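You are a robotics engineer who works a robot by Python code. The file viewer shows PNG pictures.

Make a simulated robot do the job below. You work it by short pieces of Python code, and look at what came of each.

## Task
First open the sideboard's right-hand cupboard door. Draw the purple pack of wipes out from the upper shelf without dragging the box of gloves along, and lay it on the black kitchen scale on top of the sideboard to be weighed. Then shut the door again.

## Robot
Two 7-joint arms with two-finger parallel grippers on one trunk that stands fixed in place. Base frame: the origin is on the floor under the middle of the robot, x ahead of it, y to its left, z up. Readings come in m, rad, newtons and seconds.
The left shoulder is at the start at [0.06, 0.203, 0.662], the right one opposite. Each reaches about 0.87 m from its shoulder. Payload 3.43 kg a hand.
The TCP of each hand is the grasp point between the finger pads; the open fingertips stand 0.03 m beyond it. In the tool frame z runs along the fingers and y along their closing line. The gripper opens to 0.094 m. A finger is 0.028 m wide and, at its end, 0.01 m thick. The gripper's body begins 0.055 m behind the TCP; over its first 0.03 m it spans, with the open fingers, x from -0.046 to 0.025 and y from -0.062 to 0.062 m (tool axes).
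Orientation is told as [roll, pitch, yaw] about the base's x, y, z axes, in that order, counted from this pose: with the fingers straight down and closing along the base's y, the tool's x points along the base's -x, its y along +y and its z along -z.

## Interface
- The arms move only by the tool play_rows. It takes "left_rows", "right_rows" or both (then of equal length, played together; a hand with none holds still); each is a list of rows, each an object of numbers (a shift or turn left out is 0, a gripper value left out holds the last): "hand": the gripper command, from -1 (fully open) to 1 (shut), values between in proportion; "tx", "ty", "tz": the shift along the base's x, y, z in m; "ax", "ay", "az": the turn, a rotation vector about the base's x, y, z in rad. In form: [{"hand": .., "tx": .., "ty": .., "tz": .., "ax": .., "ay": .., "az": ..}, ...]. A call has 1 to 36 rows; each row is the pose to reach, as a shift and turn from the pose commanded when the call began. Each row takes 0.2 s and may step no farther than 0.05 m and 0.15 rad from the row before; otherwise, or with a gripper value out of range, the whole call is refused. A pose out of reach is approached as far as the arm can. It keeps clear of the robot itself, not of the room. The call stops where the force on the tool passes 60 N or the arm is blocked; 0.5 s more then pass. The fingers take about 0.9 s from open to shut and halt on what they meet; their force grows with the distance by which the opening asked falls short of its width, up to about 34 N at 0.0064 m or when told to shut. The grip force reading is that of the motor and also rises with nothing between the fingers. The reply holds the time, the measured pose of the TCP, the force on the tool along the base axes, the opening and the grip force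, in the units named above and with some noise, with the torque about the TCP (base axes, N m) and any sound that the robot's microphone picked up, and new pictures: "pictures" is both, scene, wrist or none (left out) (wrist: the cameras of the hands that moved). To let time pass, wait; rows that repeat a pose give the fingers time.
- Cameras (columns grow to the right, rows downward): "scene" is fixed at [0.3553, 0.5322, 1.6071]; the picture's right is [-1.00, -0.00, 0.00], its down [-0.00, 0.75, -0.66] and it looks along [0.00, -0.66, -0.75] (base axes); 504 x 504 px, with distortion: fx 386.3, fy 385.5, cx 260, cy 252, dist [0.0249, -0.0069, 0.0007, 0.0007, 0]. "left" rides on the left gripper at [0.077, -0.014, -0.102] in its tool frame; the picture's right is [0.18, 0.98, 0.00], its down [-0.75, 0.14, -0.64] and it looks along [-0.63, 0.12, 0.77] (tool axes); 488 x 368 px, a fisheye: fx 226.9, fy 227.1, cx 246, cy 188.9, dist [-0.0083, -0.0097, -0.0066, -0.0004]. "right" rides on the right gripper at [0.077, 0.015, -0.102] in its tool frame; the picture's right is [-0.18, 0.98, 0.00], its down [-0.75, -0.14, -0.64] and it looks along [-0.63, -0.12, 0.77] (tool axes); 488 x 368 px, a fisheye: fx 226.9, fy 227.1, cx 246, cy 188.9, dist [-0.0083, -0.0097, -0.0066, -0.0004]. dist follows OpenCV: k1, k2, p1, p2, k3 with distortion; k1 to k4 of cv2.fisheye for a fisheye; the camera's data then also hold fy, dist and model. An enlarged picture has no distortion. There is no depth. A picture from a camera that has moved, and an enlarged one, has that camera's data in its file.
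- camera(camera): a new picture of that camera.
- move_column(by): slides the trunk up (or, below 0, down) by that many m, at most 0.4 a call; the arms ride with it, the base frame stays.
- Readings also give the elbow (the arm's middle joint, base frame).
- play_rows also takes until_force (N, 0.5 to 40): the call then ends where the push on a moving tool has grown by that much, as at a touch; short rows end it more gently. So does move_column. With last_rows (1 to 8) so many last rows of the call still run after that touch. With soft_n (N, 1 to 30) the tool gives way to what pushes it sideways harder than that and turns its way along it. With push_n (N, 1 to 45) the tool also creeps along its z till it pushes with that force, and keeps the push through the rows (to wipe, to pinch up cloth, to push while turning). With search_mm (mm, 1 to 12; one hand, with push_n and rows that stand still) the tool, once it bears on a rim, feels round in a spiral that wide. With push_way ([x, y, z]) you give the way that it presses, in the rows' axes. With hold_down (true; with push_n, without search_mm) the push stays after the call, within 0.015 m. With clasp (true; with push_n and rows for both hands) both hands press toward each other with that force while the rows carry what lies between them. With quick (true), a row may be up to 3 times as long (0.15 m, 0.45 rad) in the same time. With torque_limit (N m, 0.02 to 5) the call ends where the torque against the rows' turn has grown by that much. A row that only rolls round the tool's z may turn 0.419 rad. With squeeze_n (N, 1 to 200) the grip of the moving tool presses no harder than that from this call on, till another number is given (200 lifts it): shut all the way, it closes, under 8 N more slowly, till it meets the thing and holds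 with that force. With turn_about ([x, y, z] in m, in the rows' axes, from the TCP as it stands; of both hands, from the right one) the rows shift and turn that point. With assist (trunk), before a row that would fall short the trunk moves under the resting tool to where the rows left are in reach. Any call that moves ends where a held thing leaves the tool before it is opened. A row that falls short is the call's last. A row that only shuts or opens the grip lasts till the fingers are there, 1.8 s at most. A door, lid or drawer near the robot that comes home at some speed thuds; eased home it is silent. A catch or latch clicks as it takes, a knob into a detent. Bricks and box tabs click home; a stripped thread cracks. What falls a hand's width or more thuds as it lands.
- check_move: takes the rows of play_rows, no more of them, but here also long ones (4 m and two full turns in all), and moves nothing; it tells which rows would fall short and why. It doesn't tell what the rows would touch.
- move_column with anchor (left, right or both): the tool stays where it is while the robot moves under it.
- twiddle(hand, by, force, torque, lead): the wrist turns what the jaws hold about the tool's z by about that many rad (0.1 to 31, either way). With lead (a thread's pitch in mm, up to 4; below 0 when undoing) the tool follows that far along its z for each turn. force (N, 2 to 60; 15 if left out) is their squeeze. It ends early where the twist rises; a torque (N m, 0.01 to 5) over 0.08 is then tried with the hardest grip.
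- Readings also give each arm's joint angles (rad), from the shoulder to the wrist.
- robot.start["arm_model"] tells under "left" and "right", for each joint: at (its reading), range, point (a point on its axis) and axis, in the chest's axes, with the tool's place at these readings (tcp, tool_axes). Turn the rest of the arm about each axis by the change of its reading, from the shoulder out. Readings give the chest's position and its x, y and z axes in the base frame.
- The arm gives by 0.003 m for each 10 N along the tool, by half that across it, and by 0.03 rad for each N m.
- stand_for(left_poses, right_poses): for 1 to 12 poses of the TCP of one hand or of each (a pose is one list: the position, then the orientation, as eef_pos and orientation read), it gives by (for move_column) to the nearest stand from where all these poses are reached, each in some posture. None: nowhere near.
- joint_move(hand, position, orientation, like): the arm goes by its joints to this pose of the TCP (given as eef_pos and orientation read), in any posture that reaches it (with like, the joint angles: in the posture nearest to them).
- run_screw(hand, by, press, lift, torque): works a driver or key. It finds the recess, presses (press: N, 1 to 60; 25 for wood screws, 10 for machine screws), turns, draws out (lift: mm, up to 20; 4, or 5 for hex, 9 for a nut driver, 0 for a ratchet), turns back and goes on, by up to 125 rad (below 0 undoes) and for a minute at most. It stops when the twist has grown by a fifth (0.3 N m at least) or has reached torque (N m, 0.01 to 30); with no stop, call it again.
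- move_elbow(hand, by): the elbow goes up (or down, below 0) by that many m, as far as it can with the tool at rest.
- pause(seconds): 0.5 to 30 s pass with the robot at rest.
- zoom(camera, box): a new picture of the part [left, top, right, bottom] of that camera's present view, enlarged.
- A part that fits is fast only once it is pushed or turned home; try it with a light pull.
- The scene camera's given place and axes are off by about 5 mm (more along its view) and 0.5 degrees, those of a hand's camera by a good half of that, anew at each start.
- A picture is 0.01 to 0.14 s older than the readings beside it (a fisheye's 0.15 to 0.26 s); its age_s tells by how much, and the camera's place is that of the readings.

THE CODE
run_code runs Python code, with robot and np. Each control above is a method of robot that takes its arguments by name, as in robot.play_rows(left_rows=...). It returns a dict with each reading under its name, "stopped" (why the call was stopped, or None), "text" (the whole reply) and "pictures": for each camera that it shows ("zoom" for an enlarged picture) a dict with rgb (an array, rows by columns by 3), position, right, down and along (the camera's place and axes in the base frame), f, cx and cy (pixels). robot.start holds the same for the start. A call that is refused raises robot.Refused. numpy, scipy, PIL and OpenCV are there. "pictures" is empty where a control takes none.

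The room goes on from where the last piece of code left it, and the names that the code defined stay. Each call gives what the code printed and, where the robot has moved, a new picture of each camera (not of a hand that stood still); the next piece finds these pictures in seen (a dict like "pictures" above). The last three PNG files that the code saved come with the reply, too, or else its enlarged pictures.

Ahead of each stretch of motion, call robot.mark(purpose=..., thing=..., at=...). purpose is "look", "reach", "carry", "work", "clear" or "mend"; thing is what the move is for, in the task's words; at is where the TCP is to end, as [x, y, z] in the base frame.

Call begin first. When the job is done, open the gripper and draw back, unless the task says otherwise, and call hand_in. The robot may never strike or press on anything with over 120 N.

Request:
begin()

```text
The code runs in /workdir/runs/start0.
clock: 0.0
left_eef_pos: [0.3065, 0.058, 0.9574]
left_orientation: [-0.001, 0.002, 0.001]
left_ft_force: [-0.6, -0.7, 0.2]
left_ft_torque: [0.07, 0.02, -0.02]
left_width: 0.094
left_grasp_force: 0.0
left_joint angles: [-1.058, 0.155, -0.195, 1.25, -0.215, 2.0, 0.798]
left_elbow: [0.1093, 0.2461, 0.9996]
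right_eef_pos: [0.2576, -0.1787, 0.9585]
right_orientation: [-0.002, 0.002, 0.002]
right_ft_force: [0.1, 0.9, -0.5]
right_ft_torque: [-0.01, 0.02, 0.01]
right_width: 0.0939
right_grasp_force: 0.1
right_joint angles: [0.489, -0.326, 0.866, 1.464, -0.093, 2.011, 0.3]
right_elbow: [-0.0063, -0.2529, 0.9976]
trunk travel left (down, up): [-0.217, 0.033]
chest position: [0.0001, 0.0002, 0.6623]
chest axes: [[1.0, 0.0004, -0.0011], [-0.0004, 1.0, 0.0002], [0.0011, -0.0002, 1.0]]
at 0 s; pictures: scene, right, left
```

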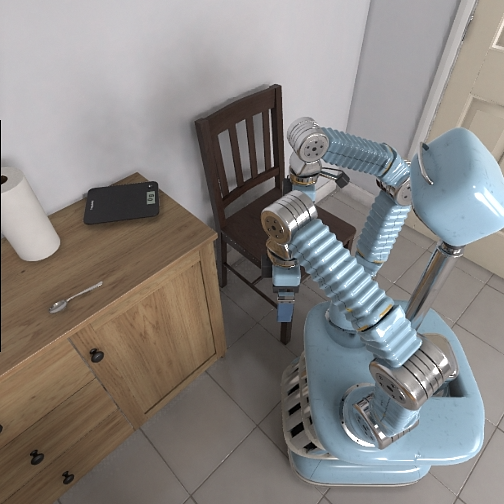

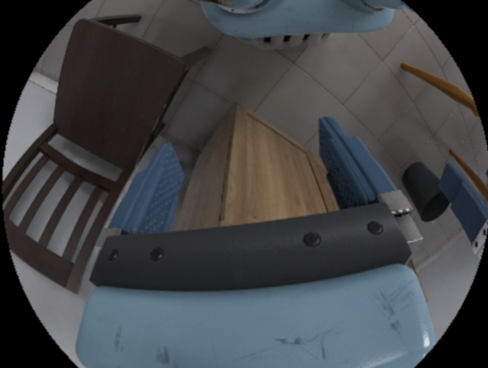

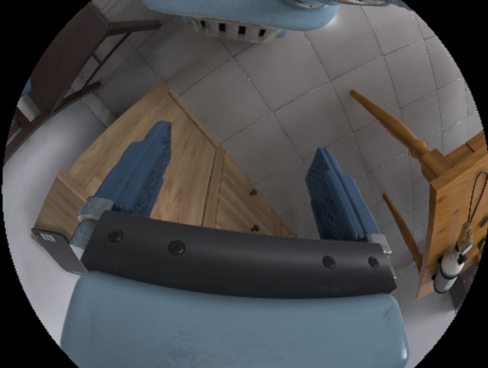

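```python
s=robot.start
print(s.keys())
for k,v in s.items():
    if k not in('pictures','text'): print(k,v)
for k,v in s['pictures'].items():
    print(k,{a:b for a,b in v.items() if a!='rgb'})
from PIL import Image
import cv2
z=robot.zoom(camera='scene',box=[0,150,250,400])
print({a:b for a,b in z['pictures']['zoom'].items() if a!='rgb'}, z['pictures']['zoom']['rgb'].shape)
z=robot.zoom(camera='scene',box=[0,254,250,504])
```

```text
dict_keys(['stopped', 'text', 'clock', 'left_eef_pos', 'left_orientation', 'left_ft_force', 'left_ft_torque', 'left_width', 'left_grasp_force', 'left_joint angles', 'left_elbow', 'right_eef_pos', 'right_orientation', 'right_ft_force', 'right_ft_torque', 'right_width', 'right_grasp_force', 'right_joint angles', 'right_elbow', 'trunk travel left (down, up)', 'chest position', 'chest axes', 'pictures', 'arm_model'])
stopped None
clock 0.0
left_eef_pos [0.3065, 0.058, 0.9574]
left_orientation [-0.001, 0.002, 0.001]
left_ft_force [-0.6, -0.7, 0.2]
left_ft_torque [0.07, 0.02, -0.02]
left_width 0.094
left_grasp_force 0.0
left_joint angles [-1.058, 0.155, -0.195, 1.25, -0.215, 2.0, 0.798]
left_elbow [0.1093, 0.2461, 0.9996]
right_eef_pos [0.2576, -0.1787, 0.9585]
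right_orientation [-0.002, 0.002, 0.002]
right_ft_force [0.1, 0.9, -0.5]
right_ft_torque [-0.01, 0.02, 0.01]
right_width 0.0939
right_grasp_force 0.1
right_joint angles [0.489, -0.326, 0.866, 1.464, -0.093, 2.011, 0.3]
right_elbow [-0.0063, -0.2529, 0.9976]
trunk travel left (down, up) [-0.217, 0.033]
chest position [0.0001, 0.0002, 0.6623]
chest axes [[1.0, 0.0004, -0.0011], [-0.0004, 1.0, 0.0002], [0.0011, -0.0002, 1.0]]
arm_model {'left': {'at': [-1.05715, 0.15533, -0.19478, 1.24948, -0.21537, 1.99997, 0.79692], 'range': [[-2.25147, 2.25147], [-1.46608, 2.05949], [-2.56563, 2.56563], [0.03491, 2.56563], [-2.86234, 2.86234], [-2.00713, 2.00713], [-3.00197, 3.00197]], 'point': [[0.0595, 0.1474, -0.151], [0.0593, 0.203, 0.0011], [0.067, 0.2248, 0.1014], [0.1086, 0.2483, 0.3397], [0.1682, 0.1984, 0.4144], [0.305, 0.0584, 0.5042], [0.3051, 0.0584, 0.4342]], 'axis': [[-0.001, 0.3431, 0.9393], [0.8712, 0.4615, -0.1677], [-0.075, -0.2124, -0.9743], [0.7608, 0.6195, -0.1936], [-0.6354, 0.65, -0.4169], [0.7149, 0.6992, 0.0007], [-0.0011, 0.0002, 1.0]], 'slides': [False, False, False, False, False, False, False], 'tcp': [0.3053, 0.0584, 0.2992], 'tool_axes': [[-1.0, -0.0004, -0.0011], [-0.0004, 1.0, -0.0002], [0.0011, -0.0002, -1.0]]}, 'right': {'at': [0.48904, -0.32568, 0.86656, 1.46433, -0.09285, 2.00992, 0.30037], 'range': [[-2.25147, 2.25147], [-1.46608, 2.05949], [-2.56563, 2.56563], [0.03491, 2.56563], [-2.86234, 2.86234], [-2.00713, 2.00713], [-3.00197, 3.00197]], 'point': [[0.0595, -0.1472, -0.1509], [0.0593, -0.2027, 0.0012], [0.0301, -0.2215, 0.0981], [-0.0051, -0.255, 0.3362], [0.0687, -0.2355, 0.4122], [0.2548, -0.1776, 0.5039], [0.2549, -0.1776, 0.4339]], 'axis': [[0.001, 0.3427, -0.9395], [0.4695, 0.8293, 0.303], [-0.2834, -0.1835, 0.9413], [-0.3333, 0.9392, 0.0827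], [0.864, 0.2691, 0.4256], [-0.2969, 0.9549, -0.0012], [0.0007, -0.001, -1.0]], 'slides': [False, False, False, False, False, False, False], 'tcp': [0.2549, -0.1778, 0.2989], 'tool_axes': [[-1.0, -0.001, -0.0007], [-0.001, 1.0, -0.001], [0.0007, -0.001, -1.0]]}}
scene {'position': array([0.3553, 0.5322, 1.6071]), 'right': array([-1.   , -0.001,  0.   ]), 'down': array([-0.0008,  0.7499, -0.6615]), 'along': array([ 7.000e-04, -6.615e-01, -7.499e-01]), 'f': 386.3, 'cx': 260.0, 'cy': 252.0, 'fy': 385.5, 'dist': array([ 0.0249, -0.0069,  0.0007,  0.0007,  0.    ]), 'model': 'radial', 'age_s': 0.028}
right {'position': array([ 0.1797, -0.1631,  1.0605]), 'right': array([ 0.1822,  0.9833, -0.0013]), 'down': array([ 0.7548, -0.139 ,  0.6411]), 'along': array([ 0.6302, -0.1178, -0.7674]), 'f': 226.9, 'cx': 246.0, 'cy': 188.9, 'fy': 227.1, 'dist': array([-0.0083, -0.0097, -0.0066, -0.0004]), 'model': 'fisheye', 'age_s': 0.229}
left {'position': array([0.2295, 0.0432, 1.0599]), 'right': array([-1.861e-01,  9.826e-01, -8.000e-04]), 'down': array([0.7535, 0.1432, 0.6417]), 'along': array([ 0.6306,  0.1188, -0.767 ]), 'f': 226.9, 'cx': 246.0, 'cy': 188.9, 'fy': 227.1, 'dist': array([-0.0083, -0.0097, -0.0066, -0.0004]), 'model': 'fisheye', 'age_s': 0.209}
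{'position': array([0.3553, 0.5322, 1.6071]), 'right': array([-1.   , -0.001,  0.   ]), 'down': array([-0.0008,  0.7499, -0.6615]), 'along': array([ 7.000e-04, -6.615e-01, -7.499e-01]), 'f': 779.6, 'cx': 519.5, 'cy': 206.0, 'age_s': 0.028} (504, 504, 3)
at 0 s; pictures: 002_zoom.png, 003_zoom.png
```

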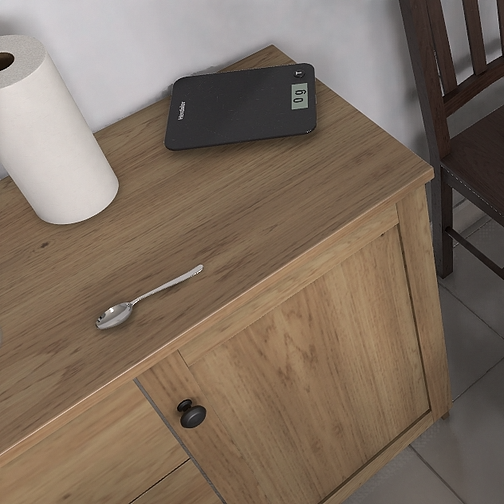

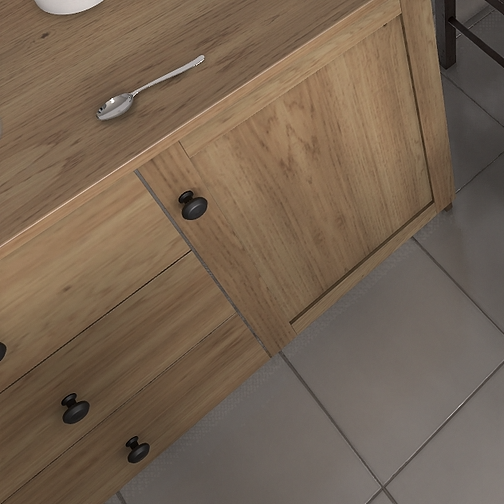

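```python
import numpy as np, cv2
from PIL import Image
from scipy.spatial.transform import Rotation as Rot
np.set_printoptions(precision=4,suppress=True)
def ray(c,u,v):
    fx=c['f'];fy=c.get('fy',fx)
    K=np.array([[fx,0,c['cx']],[0,fy,c['cy']],[0,0,1.]])
    p=np.array([[[u,v]]],float)
    if 'dist' in c and c.get('model')=='fisheye':
        q=cv2.fisheye.undistortPoints(p,K,np.array(c['dist']))[0,0]
    elif 'dist' in c:
        q=cv2.undistortPoints(p,K,np.array(c['dist']))[0,0]
    else: q=np.array([(u-c['cx'])/fx,(v-c['cy'])/fy])
    d=q[0]*np.array(c['right'])+q[1]*np.array(c['down'])+np.array(c['along'])
    return np.array(c['position']),d/np.linalg.norm(d)
def proj(c,P):
    P=np.atleast_2d(P)-np.array(c['position'])
    X=np.stack([P@c['right'],P@c['down'],P@c['along']],1)
    fx=c['f'];fy=c.get('fy',fx)
    K=np.array([[fx,0,c['cx']],[0,fy,c['cy']],[0,0,1.]])
    if 'dist' in c and c.get('model')=='fisheye':
        r=np.hypot(X[:,0],X[:,1]); th=np.arctan2(r,X[:,2]); k=c['dist']
        td=th*(1+k[0]*th**2+k[1]*th**4+k[2]*th**6+k[3]*th**8)
        return np.stack([fx*td*X[:,0]/r+c['cx'],fy*td*X[:,1]/r+c['cy']],1)
    return cv2.projectPoints(X,np.zeros(3),np.zeros(3),K,np.array(c.get('dist',np.zeros(5))))[0][:,0]
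def tri(*rs):
    A=np.zeros((3,3));b=np.zeros(3)
    for o,d in rs:
        M=np.eye(3)-np.outer(d,d);A+=M;b+=M@o
    p=np.linalg.solve(A,b)
    return p,[float(np.round(np.linalg.norm(np.cross(p-o,d)),4)) for o,d in rs]
def onz(r,z):
    o,d=r; return o+d*(z-o[2])/d[2]
def onplane(r,p,n):
    o,d=r; return o+d*((np.array(p)-o)@n)/(d@n)
def save(c,name,sc=2,box=None):
    im=c['rgb']
    if box: im=im[box[1]:box[3],box[0]:box[2]]
    Image.fromarray(im).resize((int(im.shape[1]*sc),int(im.shape[0]*sc)),Image.BICUBIC).save(name)
S0=robot.start['pictures']
def zm(cam,box):
    return robot.zoom(camera=cam,box=box)['pictures']['zoom']
zl=zm('left',[140,60,300,220])
zr=zm('right',[180,80,340,240])
zs=zm('scene',[50,310,150,410])
for z in (zl,zr,zs): print({a:b for a,b in z.items() if a!='rgb'},z['rgb'].shape)
```

```text
{'position': array([0.2295, 0.0432, 1.0599]), 'right': array([-0.1861,  0.9826, -0.0008]), 'down': array([0.7535, 0.1432, 0.6417]), 'along': array([ 0.6306,  0.1188, -0.767 ]), 'f': 569.3, 'cx': 331.1, 'cy': 402.6, 'age_s': 0.209} (488, 488, 3)
{'position': array([ 0.1797, -0.1631,  1.0605]), 'right': array([ 0.1822,  0.9833, -0.0013]), 'down': array([ 0.7548, -0.139 ,  0.6411]), 'along': array([ 0.6302, -0.1178, -0.7674]), 'f': 601.5, 'cx': 196.9, 'cy': 338.8, 'age_s': 0.229} (488, 488, 3)
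{'position': array([0.3553, 0.5322, 1.6071]), 'right': array([-1.   , -0.001,  0.   ]), 'down': array([-0.0008,  0.7499, -0.6615]), 'along': array([ 0.0007, -0.6615, -0.7499]), 'f': 1953.8, 'cx': 1056.3, 'cy': -291.9, 'age_s': 0.028} (504, 504, 3)
at 0 s; pictures: 004_zoom.png, 005_zoom.png, 006_zoom.png
```

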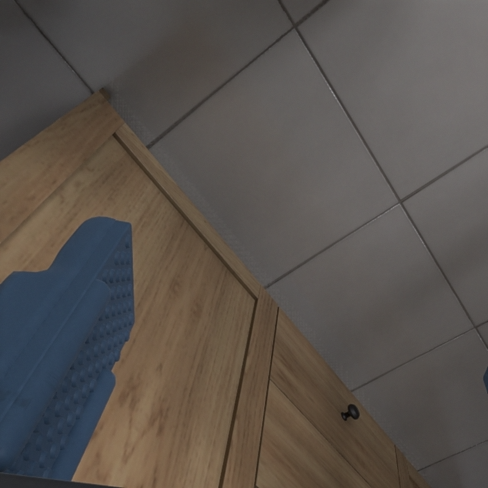

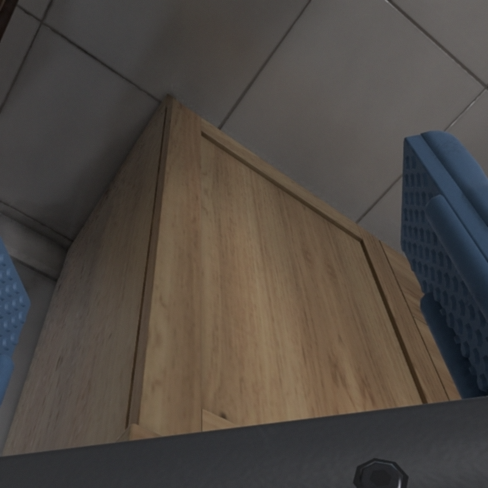

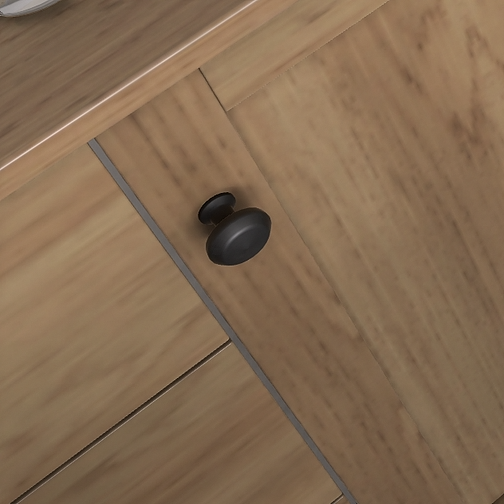

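```python
zA=zm('scene',[0,150,250,400]); zB=zm('scene',[0,254,250,504])
print('panel BL',tri(ray(zB,291,322),ray(zl,257,298),ray(zr,363,238)))
print('panel BR',tri(ray(zB,433,202),ray(zl,115,133),ray(zr,202,131)))
print('knob low drawer',tri(ray(zB,139,452),ray(zl,353,411)))
print('top corner',tri(ray(zA,433,168),ray(zr,133,425)))
print('floor tile',tri(ray(zB,385,488),ray(zl,400,202)))
print('panel TR',tri(ray(zA,399,226),ray(zr,202,411)))
z1=zm('scene',[160,200,260,300]);z2=zm('scene',[150,300,250,400]);z3=zm('scene',[70,150,170,250])
```

```text
panel BL (array([0.7828, 0.0186, 0.1131]), [0.0053, 0.0133, 0.0105])
panel BR (array([ 0.5393, -0.2303,  0.1044]), [0.0069, 0.0137, 0.0078])
knob low drawer (array([0.9907, 0.2377, 0.1451]), [0.0052, 0.0052])
top corner (array([ 0.4819, -0.2667,  0.7806]), [0.0038, 0.0038])
floor tile (array([ 0.6113,  0.2561, -0.0589]), [0.0045, 0.0045])
panel TR (array([ 0.5396, -0.2234,  0.7113]), [0.0048, 0.0048])
at 0 s; pictures: 009_zoom.png, 010_zoom.png, 011_zoom.png
```

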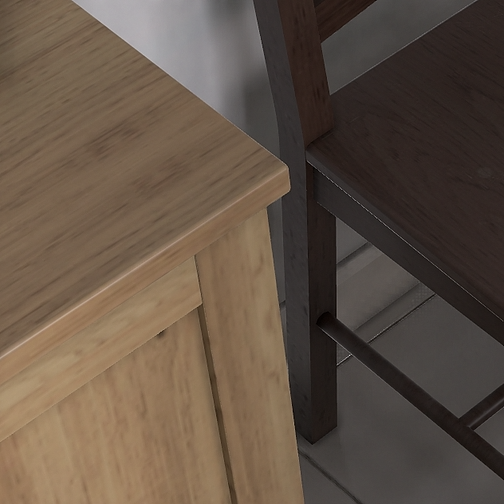

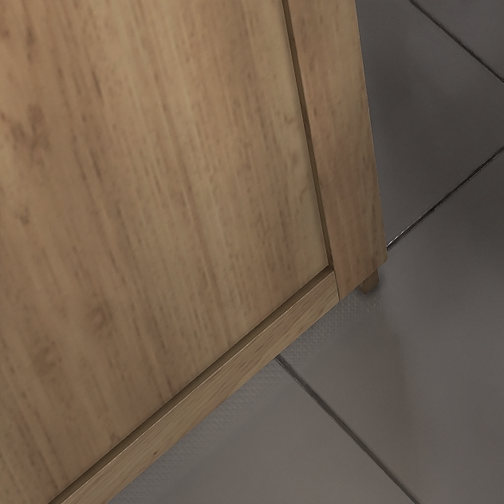

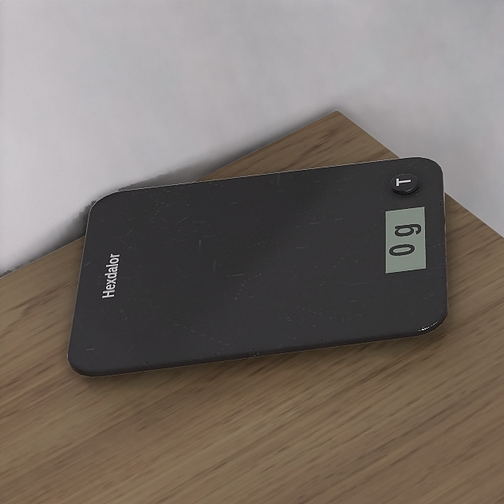

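```python
sc=robot.camera(camera='scene')['pictures']['scene']
save(sc,'a.png',2)
z4=zm('scene',[250,300,454,504])
save(z4,'b.png',2)
zl2=zm('left',[120,0,400,210]); save(zl2,'c.png',2)
for zt in (0.78,0.80):
  print(zt,[onz(ray(z3,*p),zt+0.02) for p in [(92,195),(440,156),(446,330),(68,372)]])
  print([onz(ray(c,*p),zt) for c,p in [(z3,(337,109)),(z1,(287,166)),(zA,(0,455))]])
```

```text
0.78 [array([ 0.9139, -0.4542,  0.8   ]), array([ 0.6961, -0.4945,  0.8   ]), array([ 0.6631, -0.3276,  0.8   ]), array([ 0.8801, -0.2912,  0.8   ])]
[array([ 0.7851, -0.5718,  0.78  ]), array([ 0.4844, -0.2731,  0.78  ]), array([0.9291, 0.1697, 0.78  ])]
0.8 [array([ 0.9   , -0.4298,  0.82  ]), array([ 0.6876, -0.4691,  0.82  ]), array([ 0.6554, -0.3062,  0.82  ]), array([ 0.8671, -0.2708,  0.82  ])]
[array([ 0.7747, -0.5451,  0.8   ]), array([ 0.4813, -0.2536,  0.8   ]), array([0.9152, 0.1784, 0.8   ])]
at 0 s; pictures: a.png, b.png, c.png
```

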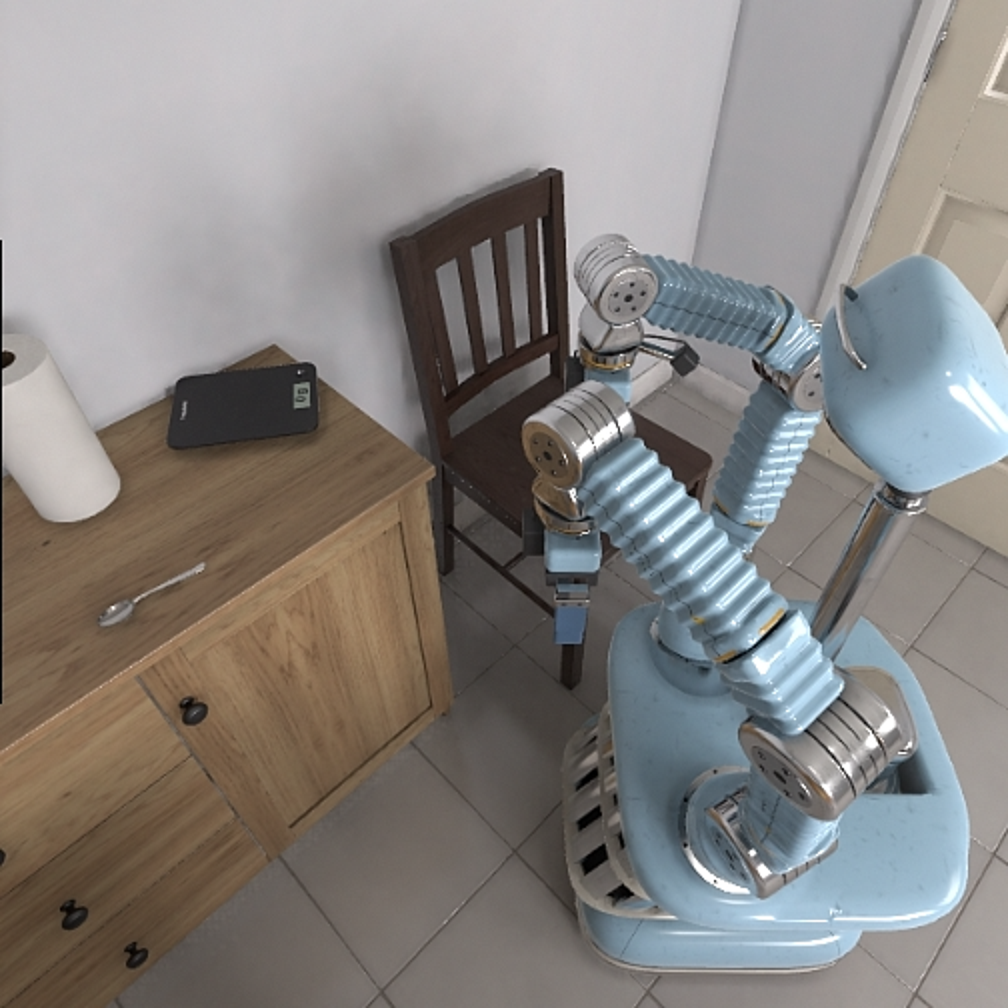

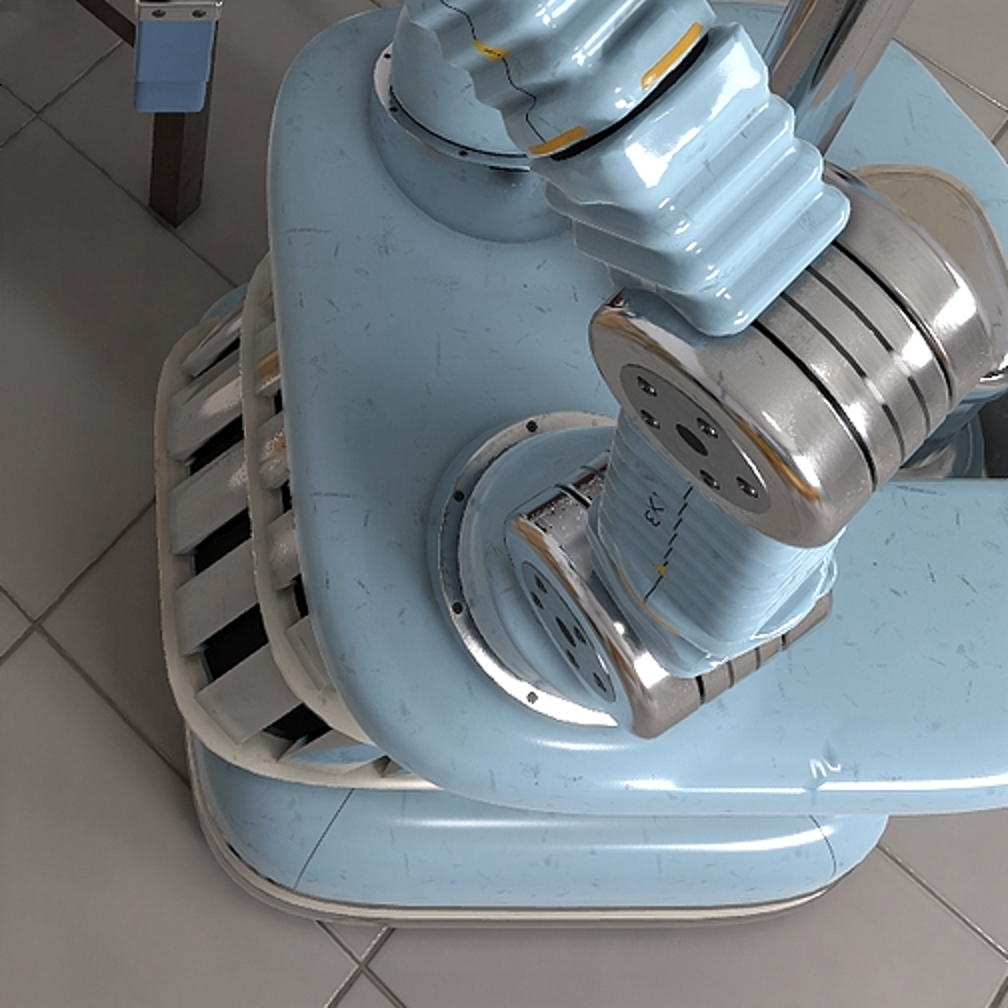

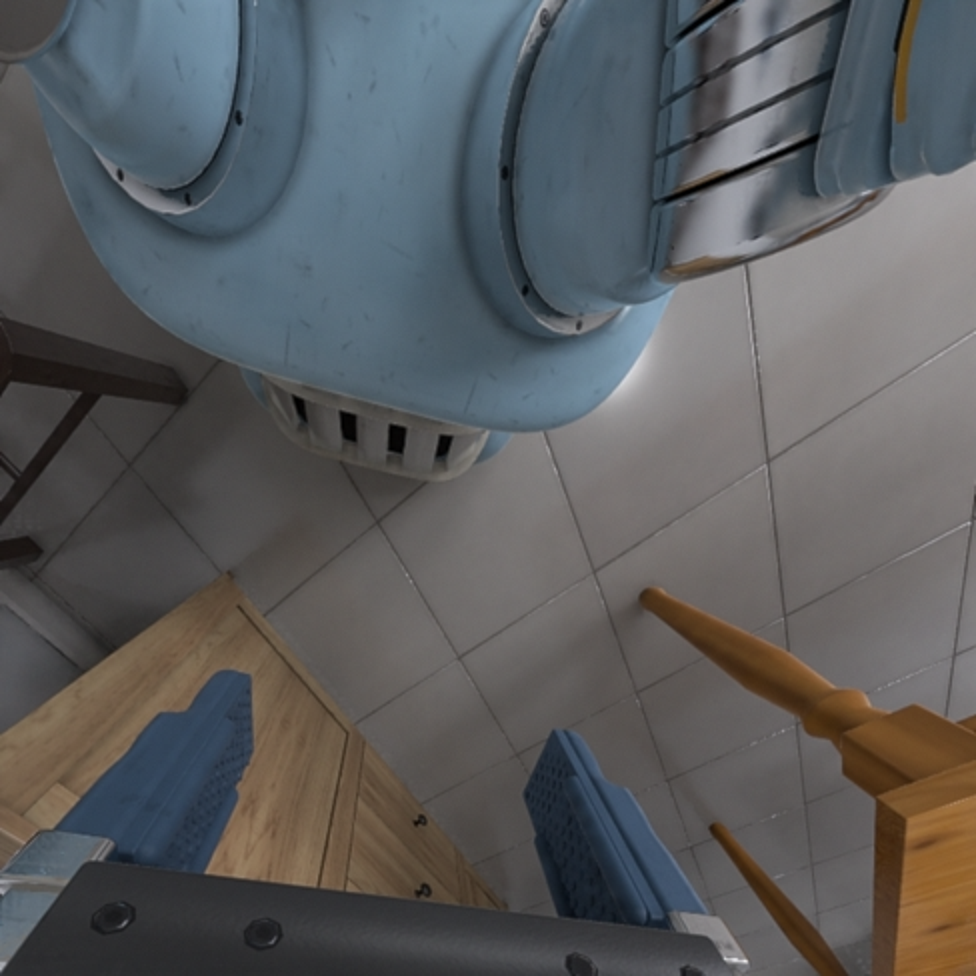

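```python
from scipy.optimize import least_squares
def h(p): return ((p[0]+.5)/2-.5,(p[1]+.5)/2-.5)
for n,obs in dict(T1=[(z4,h((36,623))),(zl2,h((378,522))),(zl,(295,26))],T2=[(zB,(385,488)),(zl,(400,202)),(zl2,h((458,657))),(zr,(485,90))],T3=[(z4,h((36,116))),(zl2,h((130,465))),(zr,(42,21))]).items():
    print(n,[onz(ray(c,*p),0) for c,p in obs])
print(proj(z4,np.array([[.3065+.014,.058+.057,.9274],[.3065-.014,.058+.057,.9274]]))*2+.5)
zf=zm('scene',[255,270,315,330]); print(proj(zf,np.array([[.3065+.014,.058+.057,.9274],[.3065-.014,.058+.057,.9274]])))
zr2=zm('right',[170,30,370,230]); save(zr2,'c.png',2)
zl3=zm('left',[20,160,140,280]); save(zl3,'b.png',2)
save(zf,'a.png',1)
```

```text
T1 [array([0.3673, 0.0305, 0.    ]), array([0.3564, 0.0094, 0.    ]), array([0.3576, 0.0092, 0.    ])]
T2 [array([0.5984, 0.268 , 0.    ]), array([0.5951, 0.243 , 0.    ]), array([0.592, 0.24 , 0.   ]), array([0.5957, 0.2584, 0.    ])]
T3 [array([ 0.3701, -0.4351,  0.    ]), array([ 0.3543, -0.4649,  0.    ]), array([ 0.3566, -0.4485,  0.    ])]
[[136.4356  98.8692]
 [204.923   98.9323]]
[[187.636  413.3159]
 [303.1942 413.4224]]
at 0 s; pictures: c.png, b.png, a.png
```

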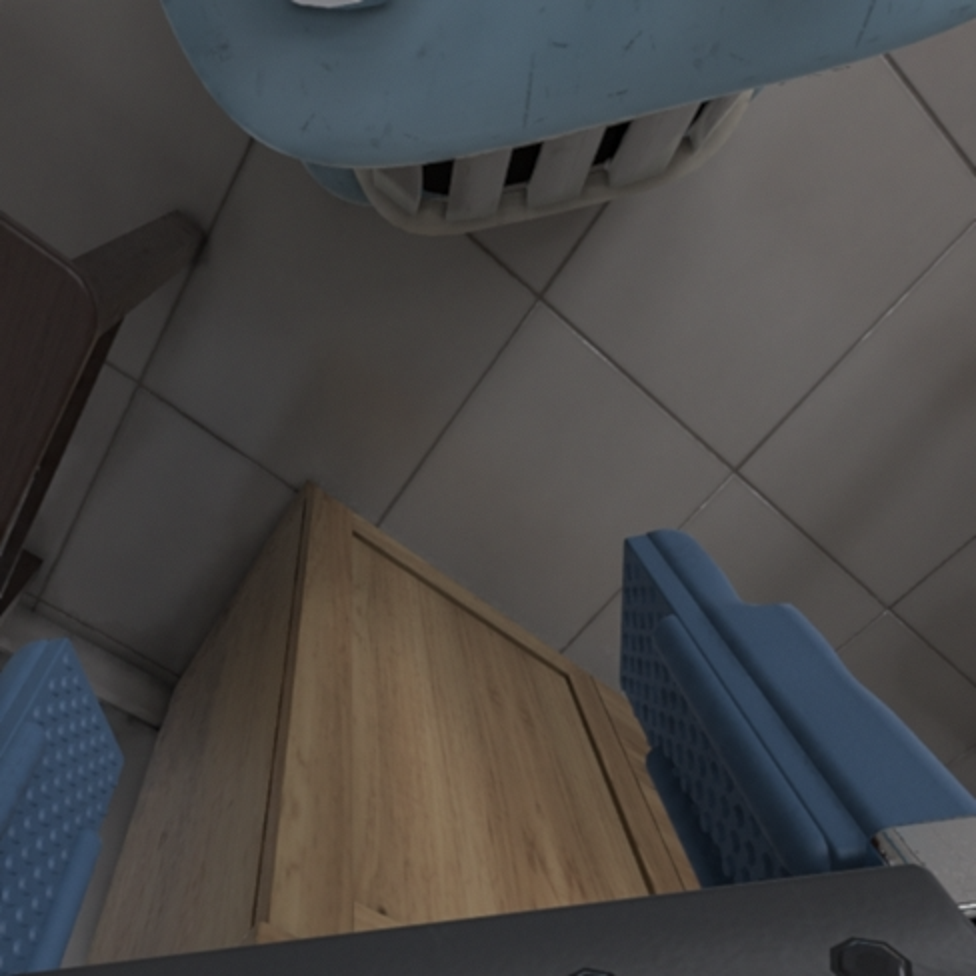

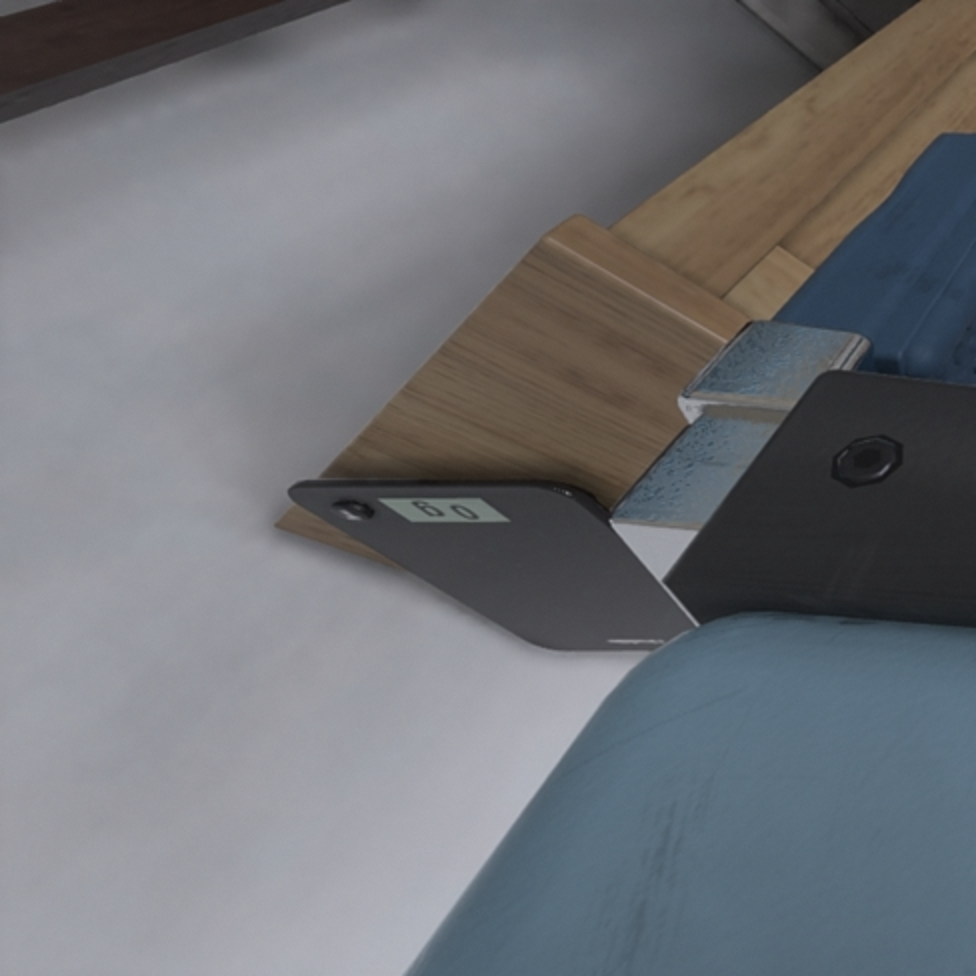

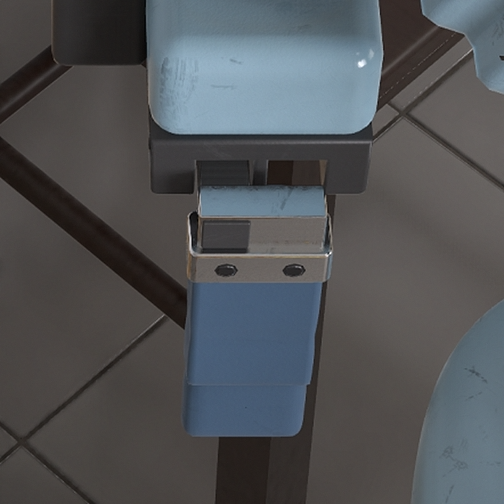

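```python
def corr(c,x):
    # x: rot (cam axes) , shift (cam axes)
    R=np.stack([c['right'],c['down'],c['along']],1)
    R2=R@Rot.from_rotvec(x[:3]).as_matrix()
    d=dict(c); d['right'],d['down'],d['along']=R2[:,0],R2[:,1],R2[:,2]; d['position']=c['position']+R@x[3:6]
    return d
OBS={
 'T1':[('s',z4,h((36,623))),('l',zl,(295,26)),('r',zr2,h((540,296)))],
 'T2':[('s',zB,(385,488)),('l',zl,(400,202)),('r',zr2,h((736,470)))],
 'T3':[('s',zf,(22,442)),('l',zl2,h((130,465))),('r',zr,(42,21))],
 'pBL':[('s',zB,(291,322)),('l',zl,(257,298)),('r',zr,(363,238))],
 'pBR':[('s',z2,(333,269)),('l',zl,(115,133)),('r',zr,(202,131))],
 'pTR':[('s',z1,(202,304)),('l',zl3,h((778,246))),('r',zr,(202,410))],
 'topFR':[('s',z1,(287,166)),('l',zl3,h((546,235)))],
 'topFRlow':[('s',z1,(290,190)),('l',zl3,h((578,213))),('r',zr,(133,424))],
 'topBR':[('s',z3,(337,109)),('l',zl3,h((274,526)))],
 'lcd1':[('s',z3,(424,207)),('l',zl3,h((377,498)))],
 'lcd2':[('s',z3,(426,269)),('l',zl3,h((478,498)))],
 'lcd3':[('s',z3,(386,273)),('l',zl3,h((511,522)))],
 'lcd4':[('s',z3,(386,211)),('l',zl3,h((413,522)))],
 'knobLow':[('s',zB,(139,452)),('l',zl,(353,411))],
 'fin':[('s',zf,(243,436))],
}
KNOWN={'fin':(np.array([.3065,.058+.056,.9274]),0.0015)}
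FLOOR=['T1','T2','T3']
CAL={'s':np.zeros(6),'l':np.zeros(6),'r':np.zeros(6)}
def bundle():
    names=list(OBS)
    P0=[KNOWN[n][0] if n in KNOWN else tri(*[ray(c,*p) for k,c,p in OBS[n]])[0] for n in names]
    def res(x,verbose=False):
        cal={'s':x[:6],'l':x[6:12],'r':x[12:18]};r=[]
        for k,sg in (('s',1),('l',.55),('r',.55)):
            r+=list(cal[k][:3]/(np.radians(.4)*sg))+list(cal[k][3:]/(np.array([.004,.004,.007])*sg))
        for i,n in enumerate(names):
            P=x[18+3*i:21+3*i]
            for k,c,p in OBS[n]:
                o,d=ray(corr(c,cal[k]),*p);v=P-o;L=np.linalg.norm(v)
                e=np.cross(d,v/L)/np.hypot(0.0012,0.0007/L); r+=list(e)
                if verbose and np.linalg.norm(e)>2: print('  big',n,k,np.linalg.norm(e))
            if n in KNOWN: r+=list((P-KNOWN[n][0])/KNOWN[n][1])
            if n in FLOOR: r.append(P[2]/.002)
        return np.array(r)
    so=least_squares(res,np.concatenate([np.zeros(18)]+P0),loss='soft_l1')
    x=so.x;res(x,True)
    CAL.update({'s':x[:6],'l':x[6:12],'r':x[12:18]})
    return {n:x[18+3*i:21+3*i] for i,n in enumerate(names)}
PT=bundle()
for k in CAL: print(k,np.degrees(CAL[k][:3]),CAL[k][3:])
for n in PT: print(n,PT[n])
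```

```text
s [ 0.4015  0.2879 -0.157 ] [-0.0022 -0.001  -0.0006]
l [-0.0604  0.5782 -0.0943] [0.001  0.0008 0.0026]
r [-0.1707 -0.2465  0.0827] [-0.0005 -0.      0.0025]
T1 [0.3593 0.0182 0.    ]
T2 [0.5944 0.2549 0.0001]
T3 [ 0.3596 -0.4528 -0.0001]
pBL [0.7723 0.0181 0.1321]
pBR [ 0.5317 -0.2256  0.13  ]
pTR [ 0.5336 -0.2275  0.7218]
topFR [ 0.4795 -0.2678  0.7968]
topFRlow [ 0.4783 -0.266   0.78  ]
topBR [ 0.7756 -0.5628  0.7976]
lcd1 [ 0.689  -0.4357  0.8173]
lcd2 [ 0.6768 -0.3766  0.8179]
lcd3 [ 0.7001 -0.3704  0.8188]
lcd4 [ 0.7117 -0.4291  0.8185]
knobLow [0.9621 0.239  0.1858]
fin [0.3055 0.1139 0.9276]
at 0 s; pictures: none, as the robot has not moved
```

```python
def C(c,k): return corr(c,CAL[k])
e=onz(ray(C(zA,'s'),0,455),.797); O=PT['topFR'].copy(); print(np.degrees(np.arctan2(*(e-O)[[1,0]])))
O[2]=0
ang=np.radians(45.1);U=np.array([np.cos(ang),np.sin(ang),0]);W=np.array([-np.sin(ang),np.cos(ang),0]);Z=np.array([0,0,1.])
def sb(p): p=np.array(p)-O; return np.array([p@U,p@W,p[2]])
def bs(u,w,z): return O+u*U+w*W+z*Z
def onw(c,p,w,k='s'): return sb(onplane(ray(C(c,k),*p),bs(0,w,0),W))
print('knob base',onw(zs,(216,208),-.006))
for w in (.01,.015,.02,.025): print('head',onw(zs,(239,236),w), onw(zs,(209,257),w),onw(zs,(269,216),w))
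print('door left edge',onw(zs,(96,138),-.008),onw(zs,(355,500),-.008),onw(zB,(272,356),-.008))
print('door right edge',onw(z1,(267,207),-.008),onw(z2,(386,259),-.008))
print('rail',onw(zs,(227,110),-.008),onw(zs,(200,69),-.008))
# robot front
print('grille',tri(ray(C(zl2,'l'),*h((360,466))),ray(C(z4,'s'),*h((156,480)))))
for z in (.1,.2,.3,.4,.5): print(z,onz(ray(C(z4,'s'),*h((156,480))),z),onz(ray(C(zl2,'l'),*h((360,466))),z),onz(ray(C(zr2,'r'),*h((560,210))),z),onz(ray(C(z4,'s'),*h((192,790))),z),onz(ray(C(z4,'s'),*h((285,480))),z))
print('scale',[onz(ray(C(z3,'s'),*p),.818) for p in [(92,195),(440,156),(446,330),(66,368)]])
print('towel base',onz(ray(C(zA,'s'),75,190),.797),'spoon',onz(ray(C(zA,'s'),97,325),.8),onz(ray(C(zA,'s'),203,268),.8))
print('chair seat corner',tri(ray(C(sc,'s'),*h((393,240))),ray(C(S0['right'],'r'),72,290)))
```

```text
45.16503697519599
knob base [ 0.4418 -0.006   0.6615]
head [0.441  0.01   0.6511] [0.4582 0.01   0.6516] [0.4237 0.01   0.6498]
head [0.4413 0.015  0.6586] [0.4583 0.015  0.6591] [0.4242 0.015  0.6573]
head [0.4416 0.02   0.666 ] [0.4585 0.02   0.6666] [0.4246 0.02   0.6647]
head [0.4419 0.025  0.6735] [0.4587 0.025  0.674 ] [0.4251 0.025  0.6722]
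door left edge [ 0.4682 -0.008   0.7656] [ 0.4686 -0.008   0.2878] [ 0.4676 -0.008   0.0734]
door right edge [ 0.0118 -0.008   0.7658] [ 0.0118 -0.008   0.0707]
rail [ 0.4127 -0.008   0.7245] [ 0.4135 -0.008   0.7651]
grille (array([ 0.2701, -0.0142,  0.2126]), [0.0023, 0.0023])
0.1 [ 0.2655 -0.0591  0.1   ] [ 0.2728 -0.0212  0.1   ] [0.2749 0.022  0.1   ] [0.248  0.1633 0.1   ] [ 0.1635 -0.0593  0.1   ]
0.2 [ 0.2716 -0.0199  0.2   ] [ 0.2685 -0.0144  0.2   ] [0.2651 0.0026 0.2   ] [0.2553 0.1878 0.2   ] [ 0.1763 -0.0201  0.2   ]
0.3 [0.2777 0.0193 0.3   ] [ 0.2642 -0.0075  0.3   ] [ 0.2554 -0.0168  0.3   ] [0.2625 0.2122 0.3   ] [0.1892 0.0191 0.3   ]
0.4 [0.2838 0.0585 0.4   ] [ 0.2599 -0.0006  0.4   ] [ 0.2456 -0.0362  0.4   ] [0.2698 0.2366 0.4   ] [0.2021 0.0583 0.4   ]
0.5 [0.2899 0.0976 0.5   ] [0.2556 0.0062 0.5   ] [ 0.2358 -0.0556  0.5   ] [0.277  0.2611 0.5   ] [0.2149 0.0975 0.5   ]
scale [array([ 0.9014, -0.4448,  0.818 ]), array([ 0.6877, -0.4861,  0.818 ]), array([ 0.655 , -0.3204,  0.818 ]), array([ 0.8699, -0.2868,  0.818 ])]
towel base [ 0.9824 -0.2214  0.797 ] spoon [0.8682 0.0059 0.8   ] [ 0.7628 -0.0816  0.8   ]
chair seat corner (array([ 0.5771, -0.7245,  0.9037]), [0.0013, 0.0013])
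at 0 s; pictures: none, as the robot has not moved
```

```python
from scipy.spatial.transform import Slerp
from scipy.interpolate import CubicSpline, PchipInterpolator
R0=np.diag([-1.,1,-1])
def ori2R(o): return Rot.from_euler('xyz',o).as_matrix()@R0
def R2ori(R): return Rot.from_matrix(R@R0.T).as_euler('xyz')
last=dict(robot.start)
def pose(hand): return np.array(last[hand+'_eef_pos']),ori2R(last[hand+'_orientation'])
def mkrow(p0,Ra,p,R,g=None):
    d=p-p0;a=Rot.from_matrix(R@Ra.T).as_rotvec()
    r=dict(tx=float(d[0]),ty=float(d[1]),tz=float(d[2]),ax=float(a[0]),ay=float(a[1]),az=float(a[2]))
    if g is not None: r['hand']=float(np.clip(g,-1,1))
    return r
def path(start,wps,step=.04,astep=.12,n=None,ease=True):
    """smooth path through waypoints [(p,R)], returns list of (p,R)"""
    ps=np.array([start[0]]+[w[0] for w in wps]);Rs=Rot.from_matrix(np.array([start[1]]+[w[1] for w in wps]))
    seg=[max(np.linalg.norm(ps[i+1]-ps[i])/step,(Rs[i+1]*Rs[i].inv()).magnitude()/astep,1e-3) for i in range(len(wps))]
    T=np.r_[0,np.cumsum(seg)]
    f=PchipInterpolator(T,ps);sl=Slerp(T,Rs)
    if n is None: n=int(np.ceil(T[-1]))+(2 if ease else 0)
    v=np.ones(n)
    if ease and n>=4: v[0]=v[-1]=.35;v[1]=v[-2]=.75
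    t=np.minimum(np.cumsum(v)/v.sum()*T[-1],T[-1])
    return [(f(x),sl(x).as_matrix()) for x in t]
def rows(start,poses,g=None):
    gs=g if isinstance(g,(list,np.ndarray)) else [g]*len(poses)
    return [mkrow(start[0],start[1],p,R,gg) for (p,R),gg in zip(poses,gs)]
def gw(width): return 1-2*width/.094
def play(**k):
    r=robot.play_rows(**k); last.update(r); print(r['text']); return r
# arm model
AM=robot.start['arm_model']
def fk(hand,q,chest=None):
    m=AM[hand]; chest=np.array(last['chest position'] if chest is None else chest)
    Rr=np.eye(3);t=np.zeros(3);pts=[]
    for i in range(7):
        a=np.array(m['axis'][i]);a/=np.linalg.norm(a);p=np.array(m['point'][i])
        pts.append(Rr@p+t+chest)
        Ri=Rot.from_rotvec(a*(q[i]-m['at'][i])).as_matrix()
        t=Rr@(p-Ri@p)+t;Rr=Rr@Ri
    return Rr@np.array(m['tcp'])+t+chest,Rr@np.array(m['tool_axes']).T,np.array(pts)
def ik(hand,p,R,q0,chest=None,wq=.003):
    rg=np.array(AM[hand]['range']);q0=np.clip(q0,rg[:,0]+1e-3,rg[:,1]-1e-3)
    def f(q):
        a,b,_=fk(hand,q,chest);return np.r_[a-p,.2*Rot.from_matrix(b@R.T).as_rotvec(),wq*(q-q0)]
    s=least_squares(f,q0,bounds=(rg[:,0],rg[:,1]),max_nfev=60);return s.x,np.linalg.norm(s.fun[:6])
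HINGE=bs(.012,-.012,0)
KN=bs(.4415,.016,.661)
def Rz(a): return Rot.from_rotvec([0,0,a]).as_matrix()
def knobpose(th,t=np.radians(42),back=0.,e=.012):
    R=ori2R([0,-t,ang-np.pi/2+th]);k=HINGE+Rz(th)@(KN-HINGE)
    return k-R[:,2]*(.03-e+back),R
st=pose('left')
wp=[knobpose(0,back=.06),knobpose(0)]+[knobpose(np.radians(a)) for a in range(5,70,5)]
print(robot.check_move(left_rows=rows(st,wp))['text'])
q=np.array(last['left_joint angles'])
for p,R in path(st,wp[:1])+wp[1:]:
    q,e=ik('left',p,R,q);print(p,np.round(q,2),round(e,4),fk('left',q)[2][3])
```

```text
left hand would fall short: row 14, 15 (row 14: joint 1, 4 at its end (1 is at the shoulder); short by 0.028 m and 0.07 rad; the last pose is in reach with the trunk moved by -0.05 m; with assist the robot looks for a place from which the rows are in reach)
[0.3181 0.0589 0.9511] [-1.04  0.15 -0.2   1.28 -0.22  1.95  0.75] 0.0 [0.1099 0.2502 1.0016]
[0.3429 0.0609 0.9375] [-1.    0.16 -0.22  1.31 -0.24  1.86  0.66] 0.0 [0.1135 0.2513 1.0009]
[0.3759 0.0636 0.9195] [-0.96  0.17 -0.24  1.35 -0.26  1.74  0.55] 0.0 [0.1193 0.2514 0.9999]
[0.409  0.0662 0.9014] [-0.9   0.18 -0.26  1.38 -0.26  1.62  0.44] 0.0 [0.1268 0.2501 0.9986]
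[0.442  0.0689 0.8833] [-0.85  0.21 -0.27  1.4  -0.25  1.5   0.33] 0.0 [0.1362 0.2477 0.997 ]
[0.4751 0.0715 0.8653] [-0.79  0.24 -0.28  1.41 -0.23  1.38  0.21] 0.0 [0.1479 0.2443 0.9945]
[0.5081 0.0742 0.8472] [-0.72  0.28 -0.29  1.41 -0.19  1.27  0.1 ] 0.0 [0.1623 0.2404 0.9908]
[0.5412 0.0768 0.8292] [-0.65  0.33 -0.28  1.4  -0.15  1.17 -0.03] 0.0 [0.1793 0.2367 0.9853]
[0.5743 0.0795 0.8111] [-0.57  0.38 -0.26  1.37 -0.1   1.08 -0.15] 0.0 [0.1991 0.2338 0.9775]
[0.6073 0.0822 0.793 ] [-0.49  0.44 -0.23  1.33 -0.04  1.   -0.28] 0.0 [0.2215 0.2323 0.9667]
[0.6404 0.0848 0.775 ] [-0.4   0.51 -0.19  1.28  0.02  0.94 -0.42] 0.0 [0.246  0.2325 0.9523]
[0.6734 0.0875 0.7569] [-0.31  0.59 -0.13  1.2   0.07  0.89 -0.55] 0.0 [0.2722 0.2343 0.9334]
[0.7065 0.0901 0.7388] [-0.23  0.69 -0.07  1.09  0.12  0.87 -0.67] 0.0 [0.2995 0.2368 0.9091]
[0.7313 0.0921 0.7253] [-0.17  0.77 -0.03  0.99  0.15  0.87 -0.76] 0.0 [0.3204 0.238  0.8865]
[0.7428 0.093  0.719 ] [-0.15  0.81 -0.01  0.94  0.16  0.88 -0.81] 0.0 [0.3304 0.2381 0.8743]
[0.7713 0.0647 0.6744] [-0.16  0.97 -0.01  0.79  0.16  0.86 -0.79] 0.0 [0.3597 0.2148 0.8332]
[0.7412 0.0874 0.6744] [-0.16  0.8  -0.04  1.11  0.17  0.68 -0.75] 0.0 [0.3273 0.2362 0.8785]
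[0.7094 0.1074 0.6744] [-0.19  0.66 -0.09  1.35  0.16  0.55 -0.7 ] 0.0 [0.2957 0.2487 0.9108]
[0.6759 0.1245 0.6744] [-0.24  0.55 -0.16  1.55  0.15  0.43 -0.62] 0.0 [0.2641 0.2554 0.9364]
[0.641  0.1386 0.6744] [-0.33  0.45 -0.26  1.72  0.12  0.34 -0.51] 0.0 [0.2321 0.2571 0.9574]
[0.605  0.1497 0.6744] [-0.5   0.36 -0.43  1.88  0.05  0.26 -0.37] 0.0001 [0.1995 0.254  0.9747]
[0.5682 0.1576 0.6744] [-0.78  0.3  -0.7   2.03 -0.04  0.19 -0.18] 0.0001 [0.1661 0.2448 0.989 ]
[0.5309 0.1622 0.6744] [-1.19  0.29 -1.11  2.17 -0.09  0.15 -0.03] 0.0001 [0.1313 0.2265 1.0002]
[0.4933 0.1635 0.6744] [-1.58  0.35 -1.48  2.29 -0.06  0.12  0.06] 0.0001 [0.0946 0.2003 1.0067]
[0.4557 0.1616 0.6744] [-1.84  0.45 -1.71  2.4   0.01  0.12  0.13] 0.0 [0.0557 0.1711 1.007 ]
[0.4184 0.1564 0.6744] [-2.02  0.57 -1.84  2.49  0.08  0.16  0.21] 0.0 [0.0139 0.1407 0.9998]
[0.3817 0.148  0.6744] [-2.16  0.7  -1.9   2.56  0.15  0.22  0.3 ] 0.0 [-0.0307  0.111   0.9836]
[0.3459 0.1364 0.6744] [-2.25  0.85 -1.9   2.57  0.21  0.38  0.4 ] 0.0084 [-0.0715  0.0806  0.9582]
[0.3113 0.1218 0.6744] [-2.25  1.22 -1.94  2.57  0.64  0.66  0.12] 0.0123 [-0.1147 -0.0048  0.8767]
at 0 s; pictures: scene
```

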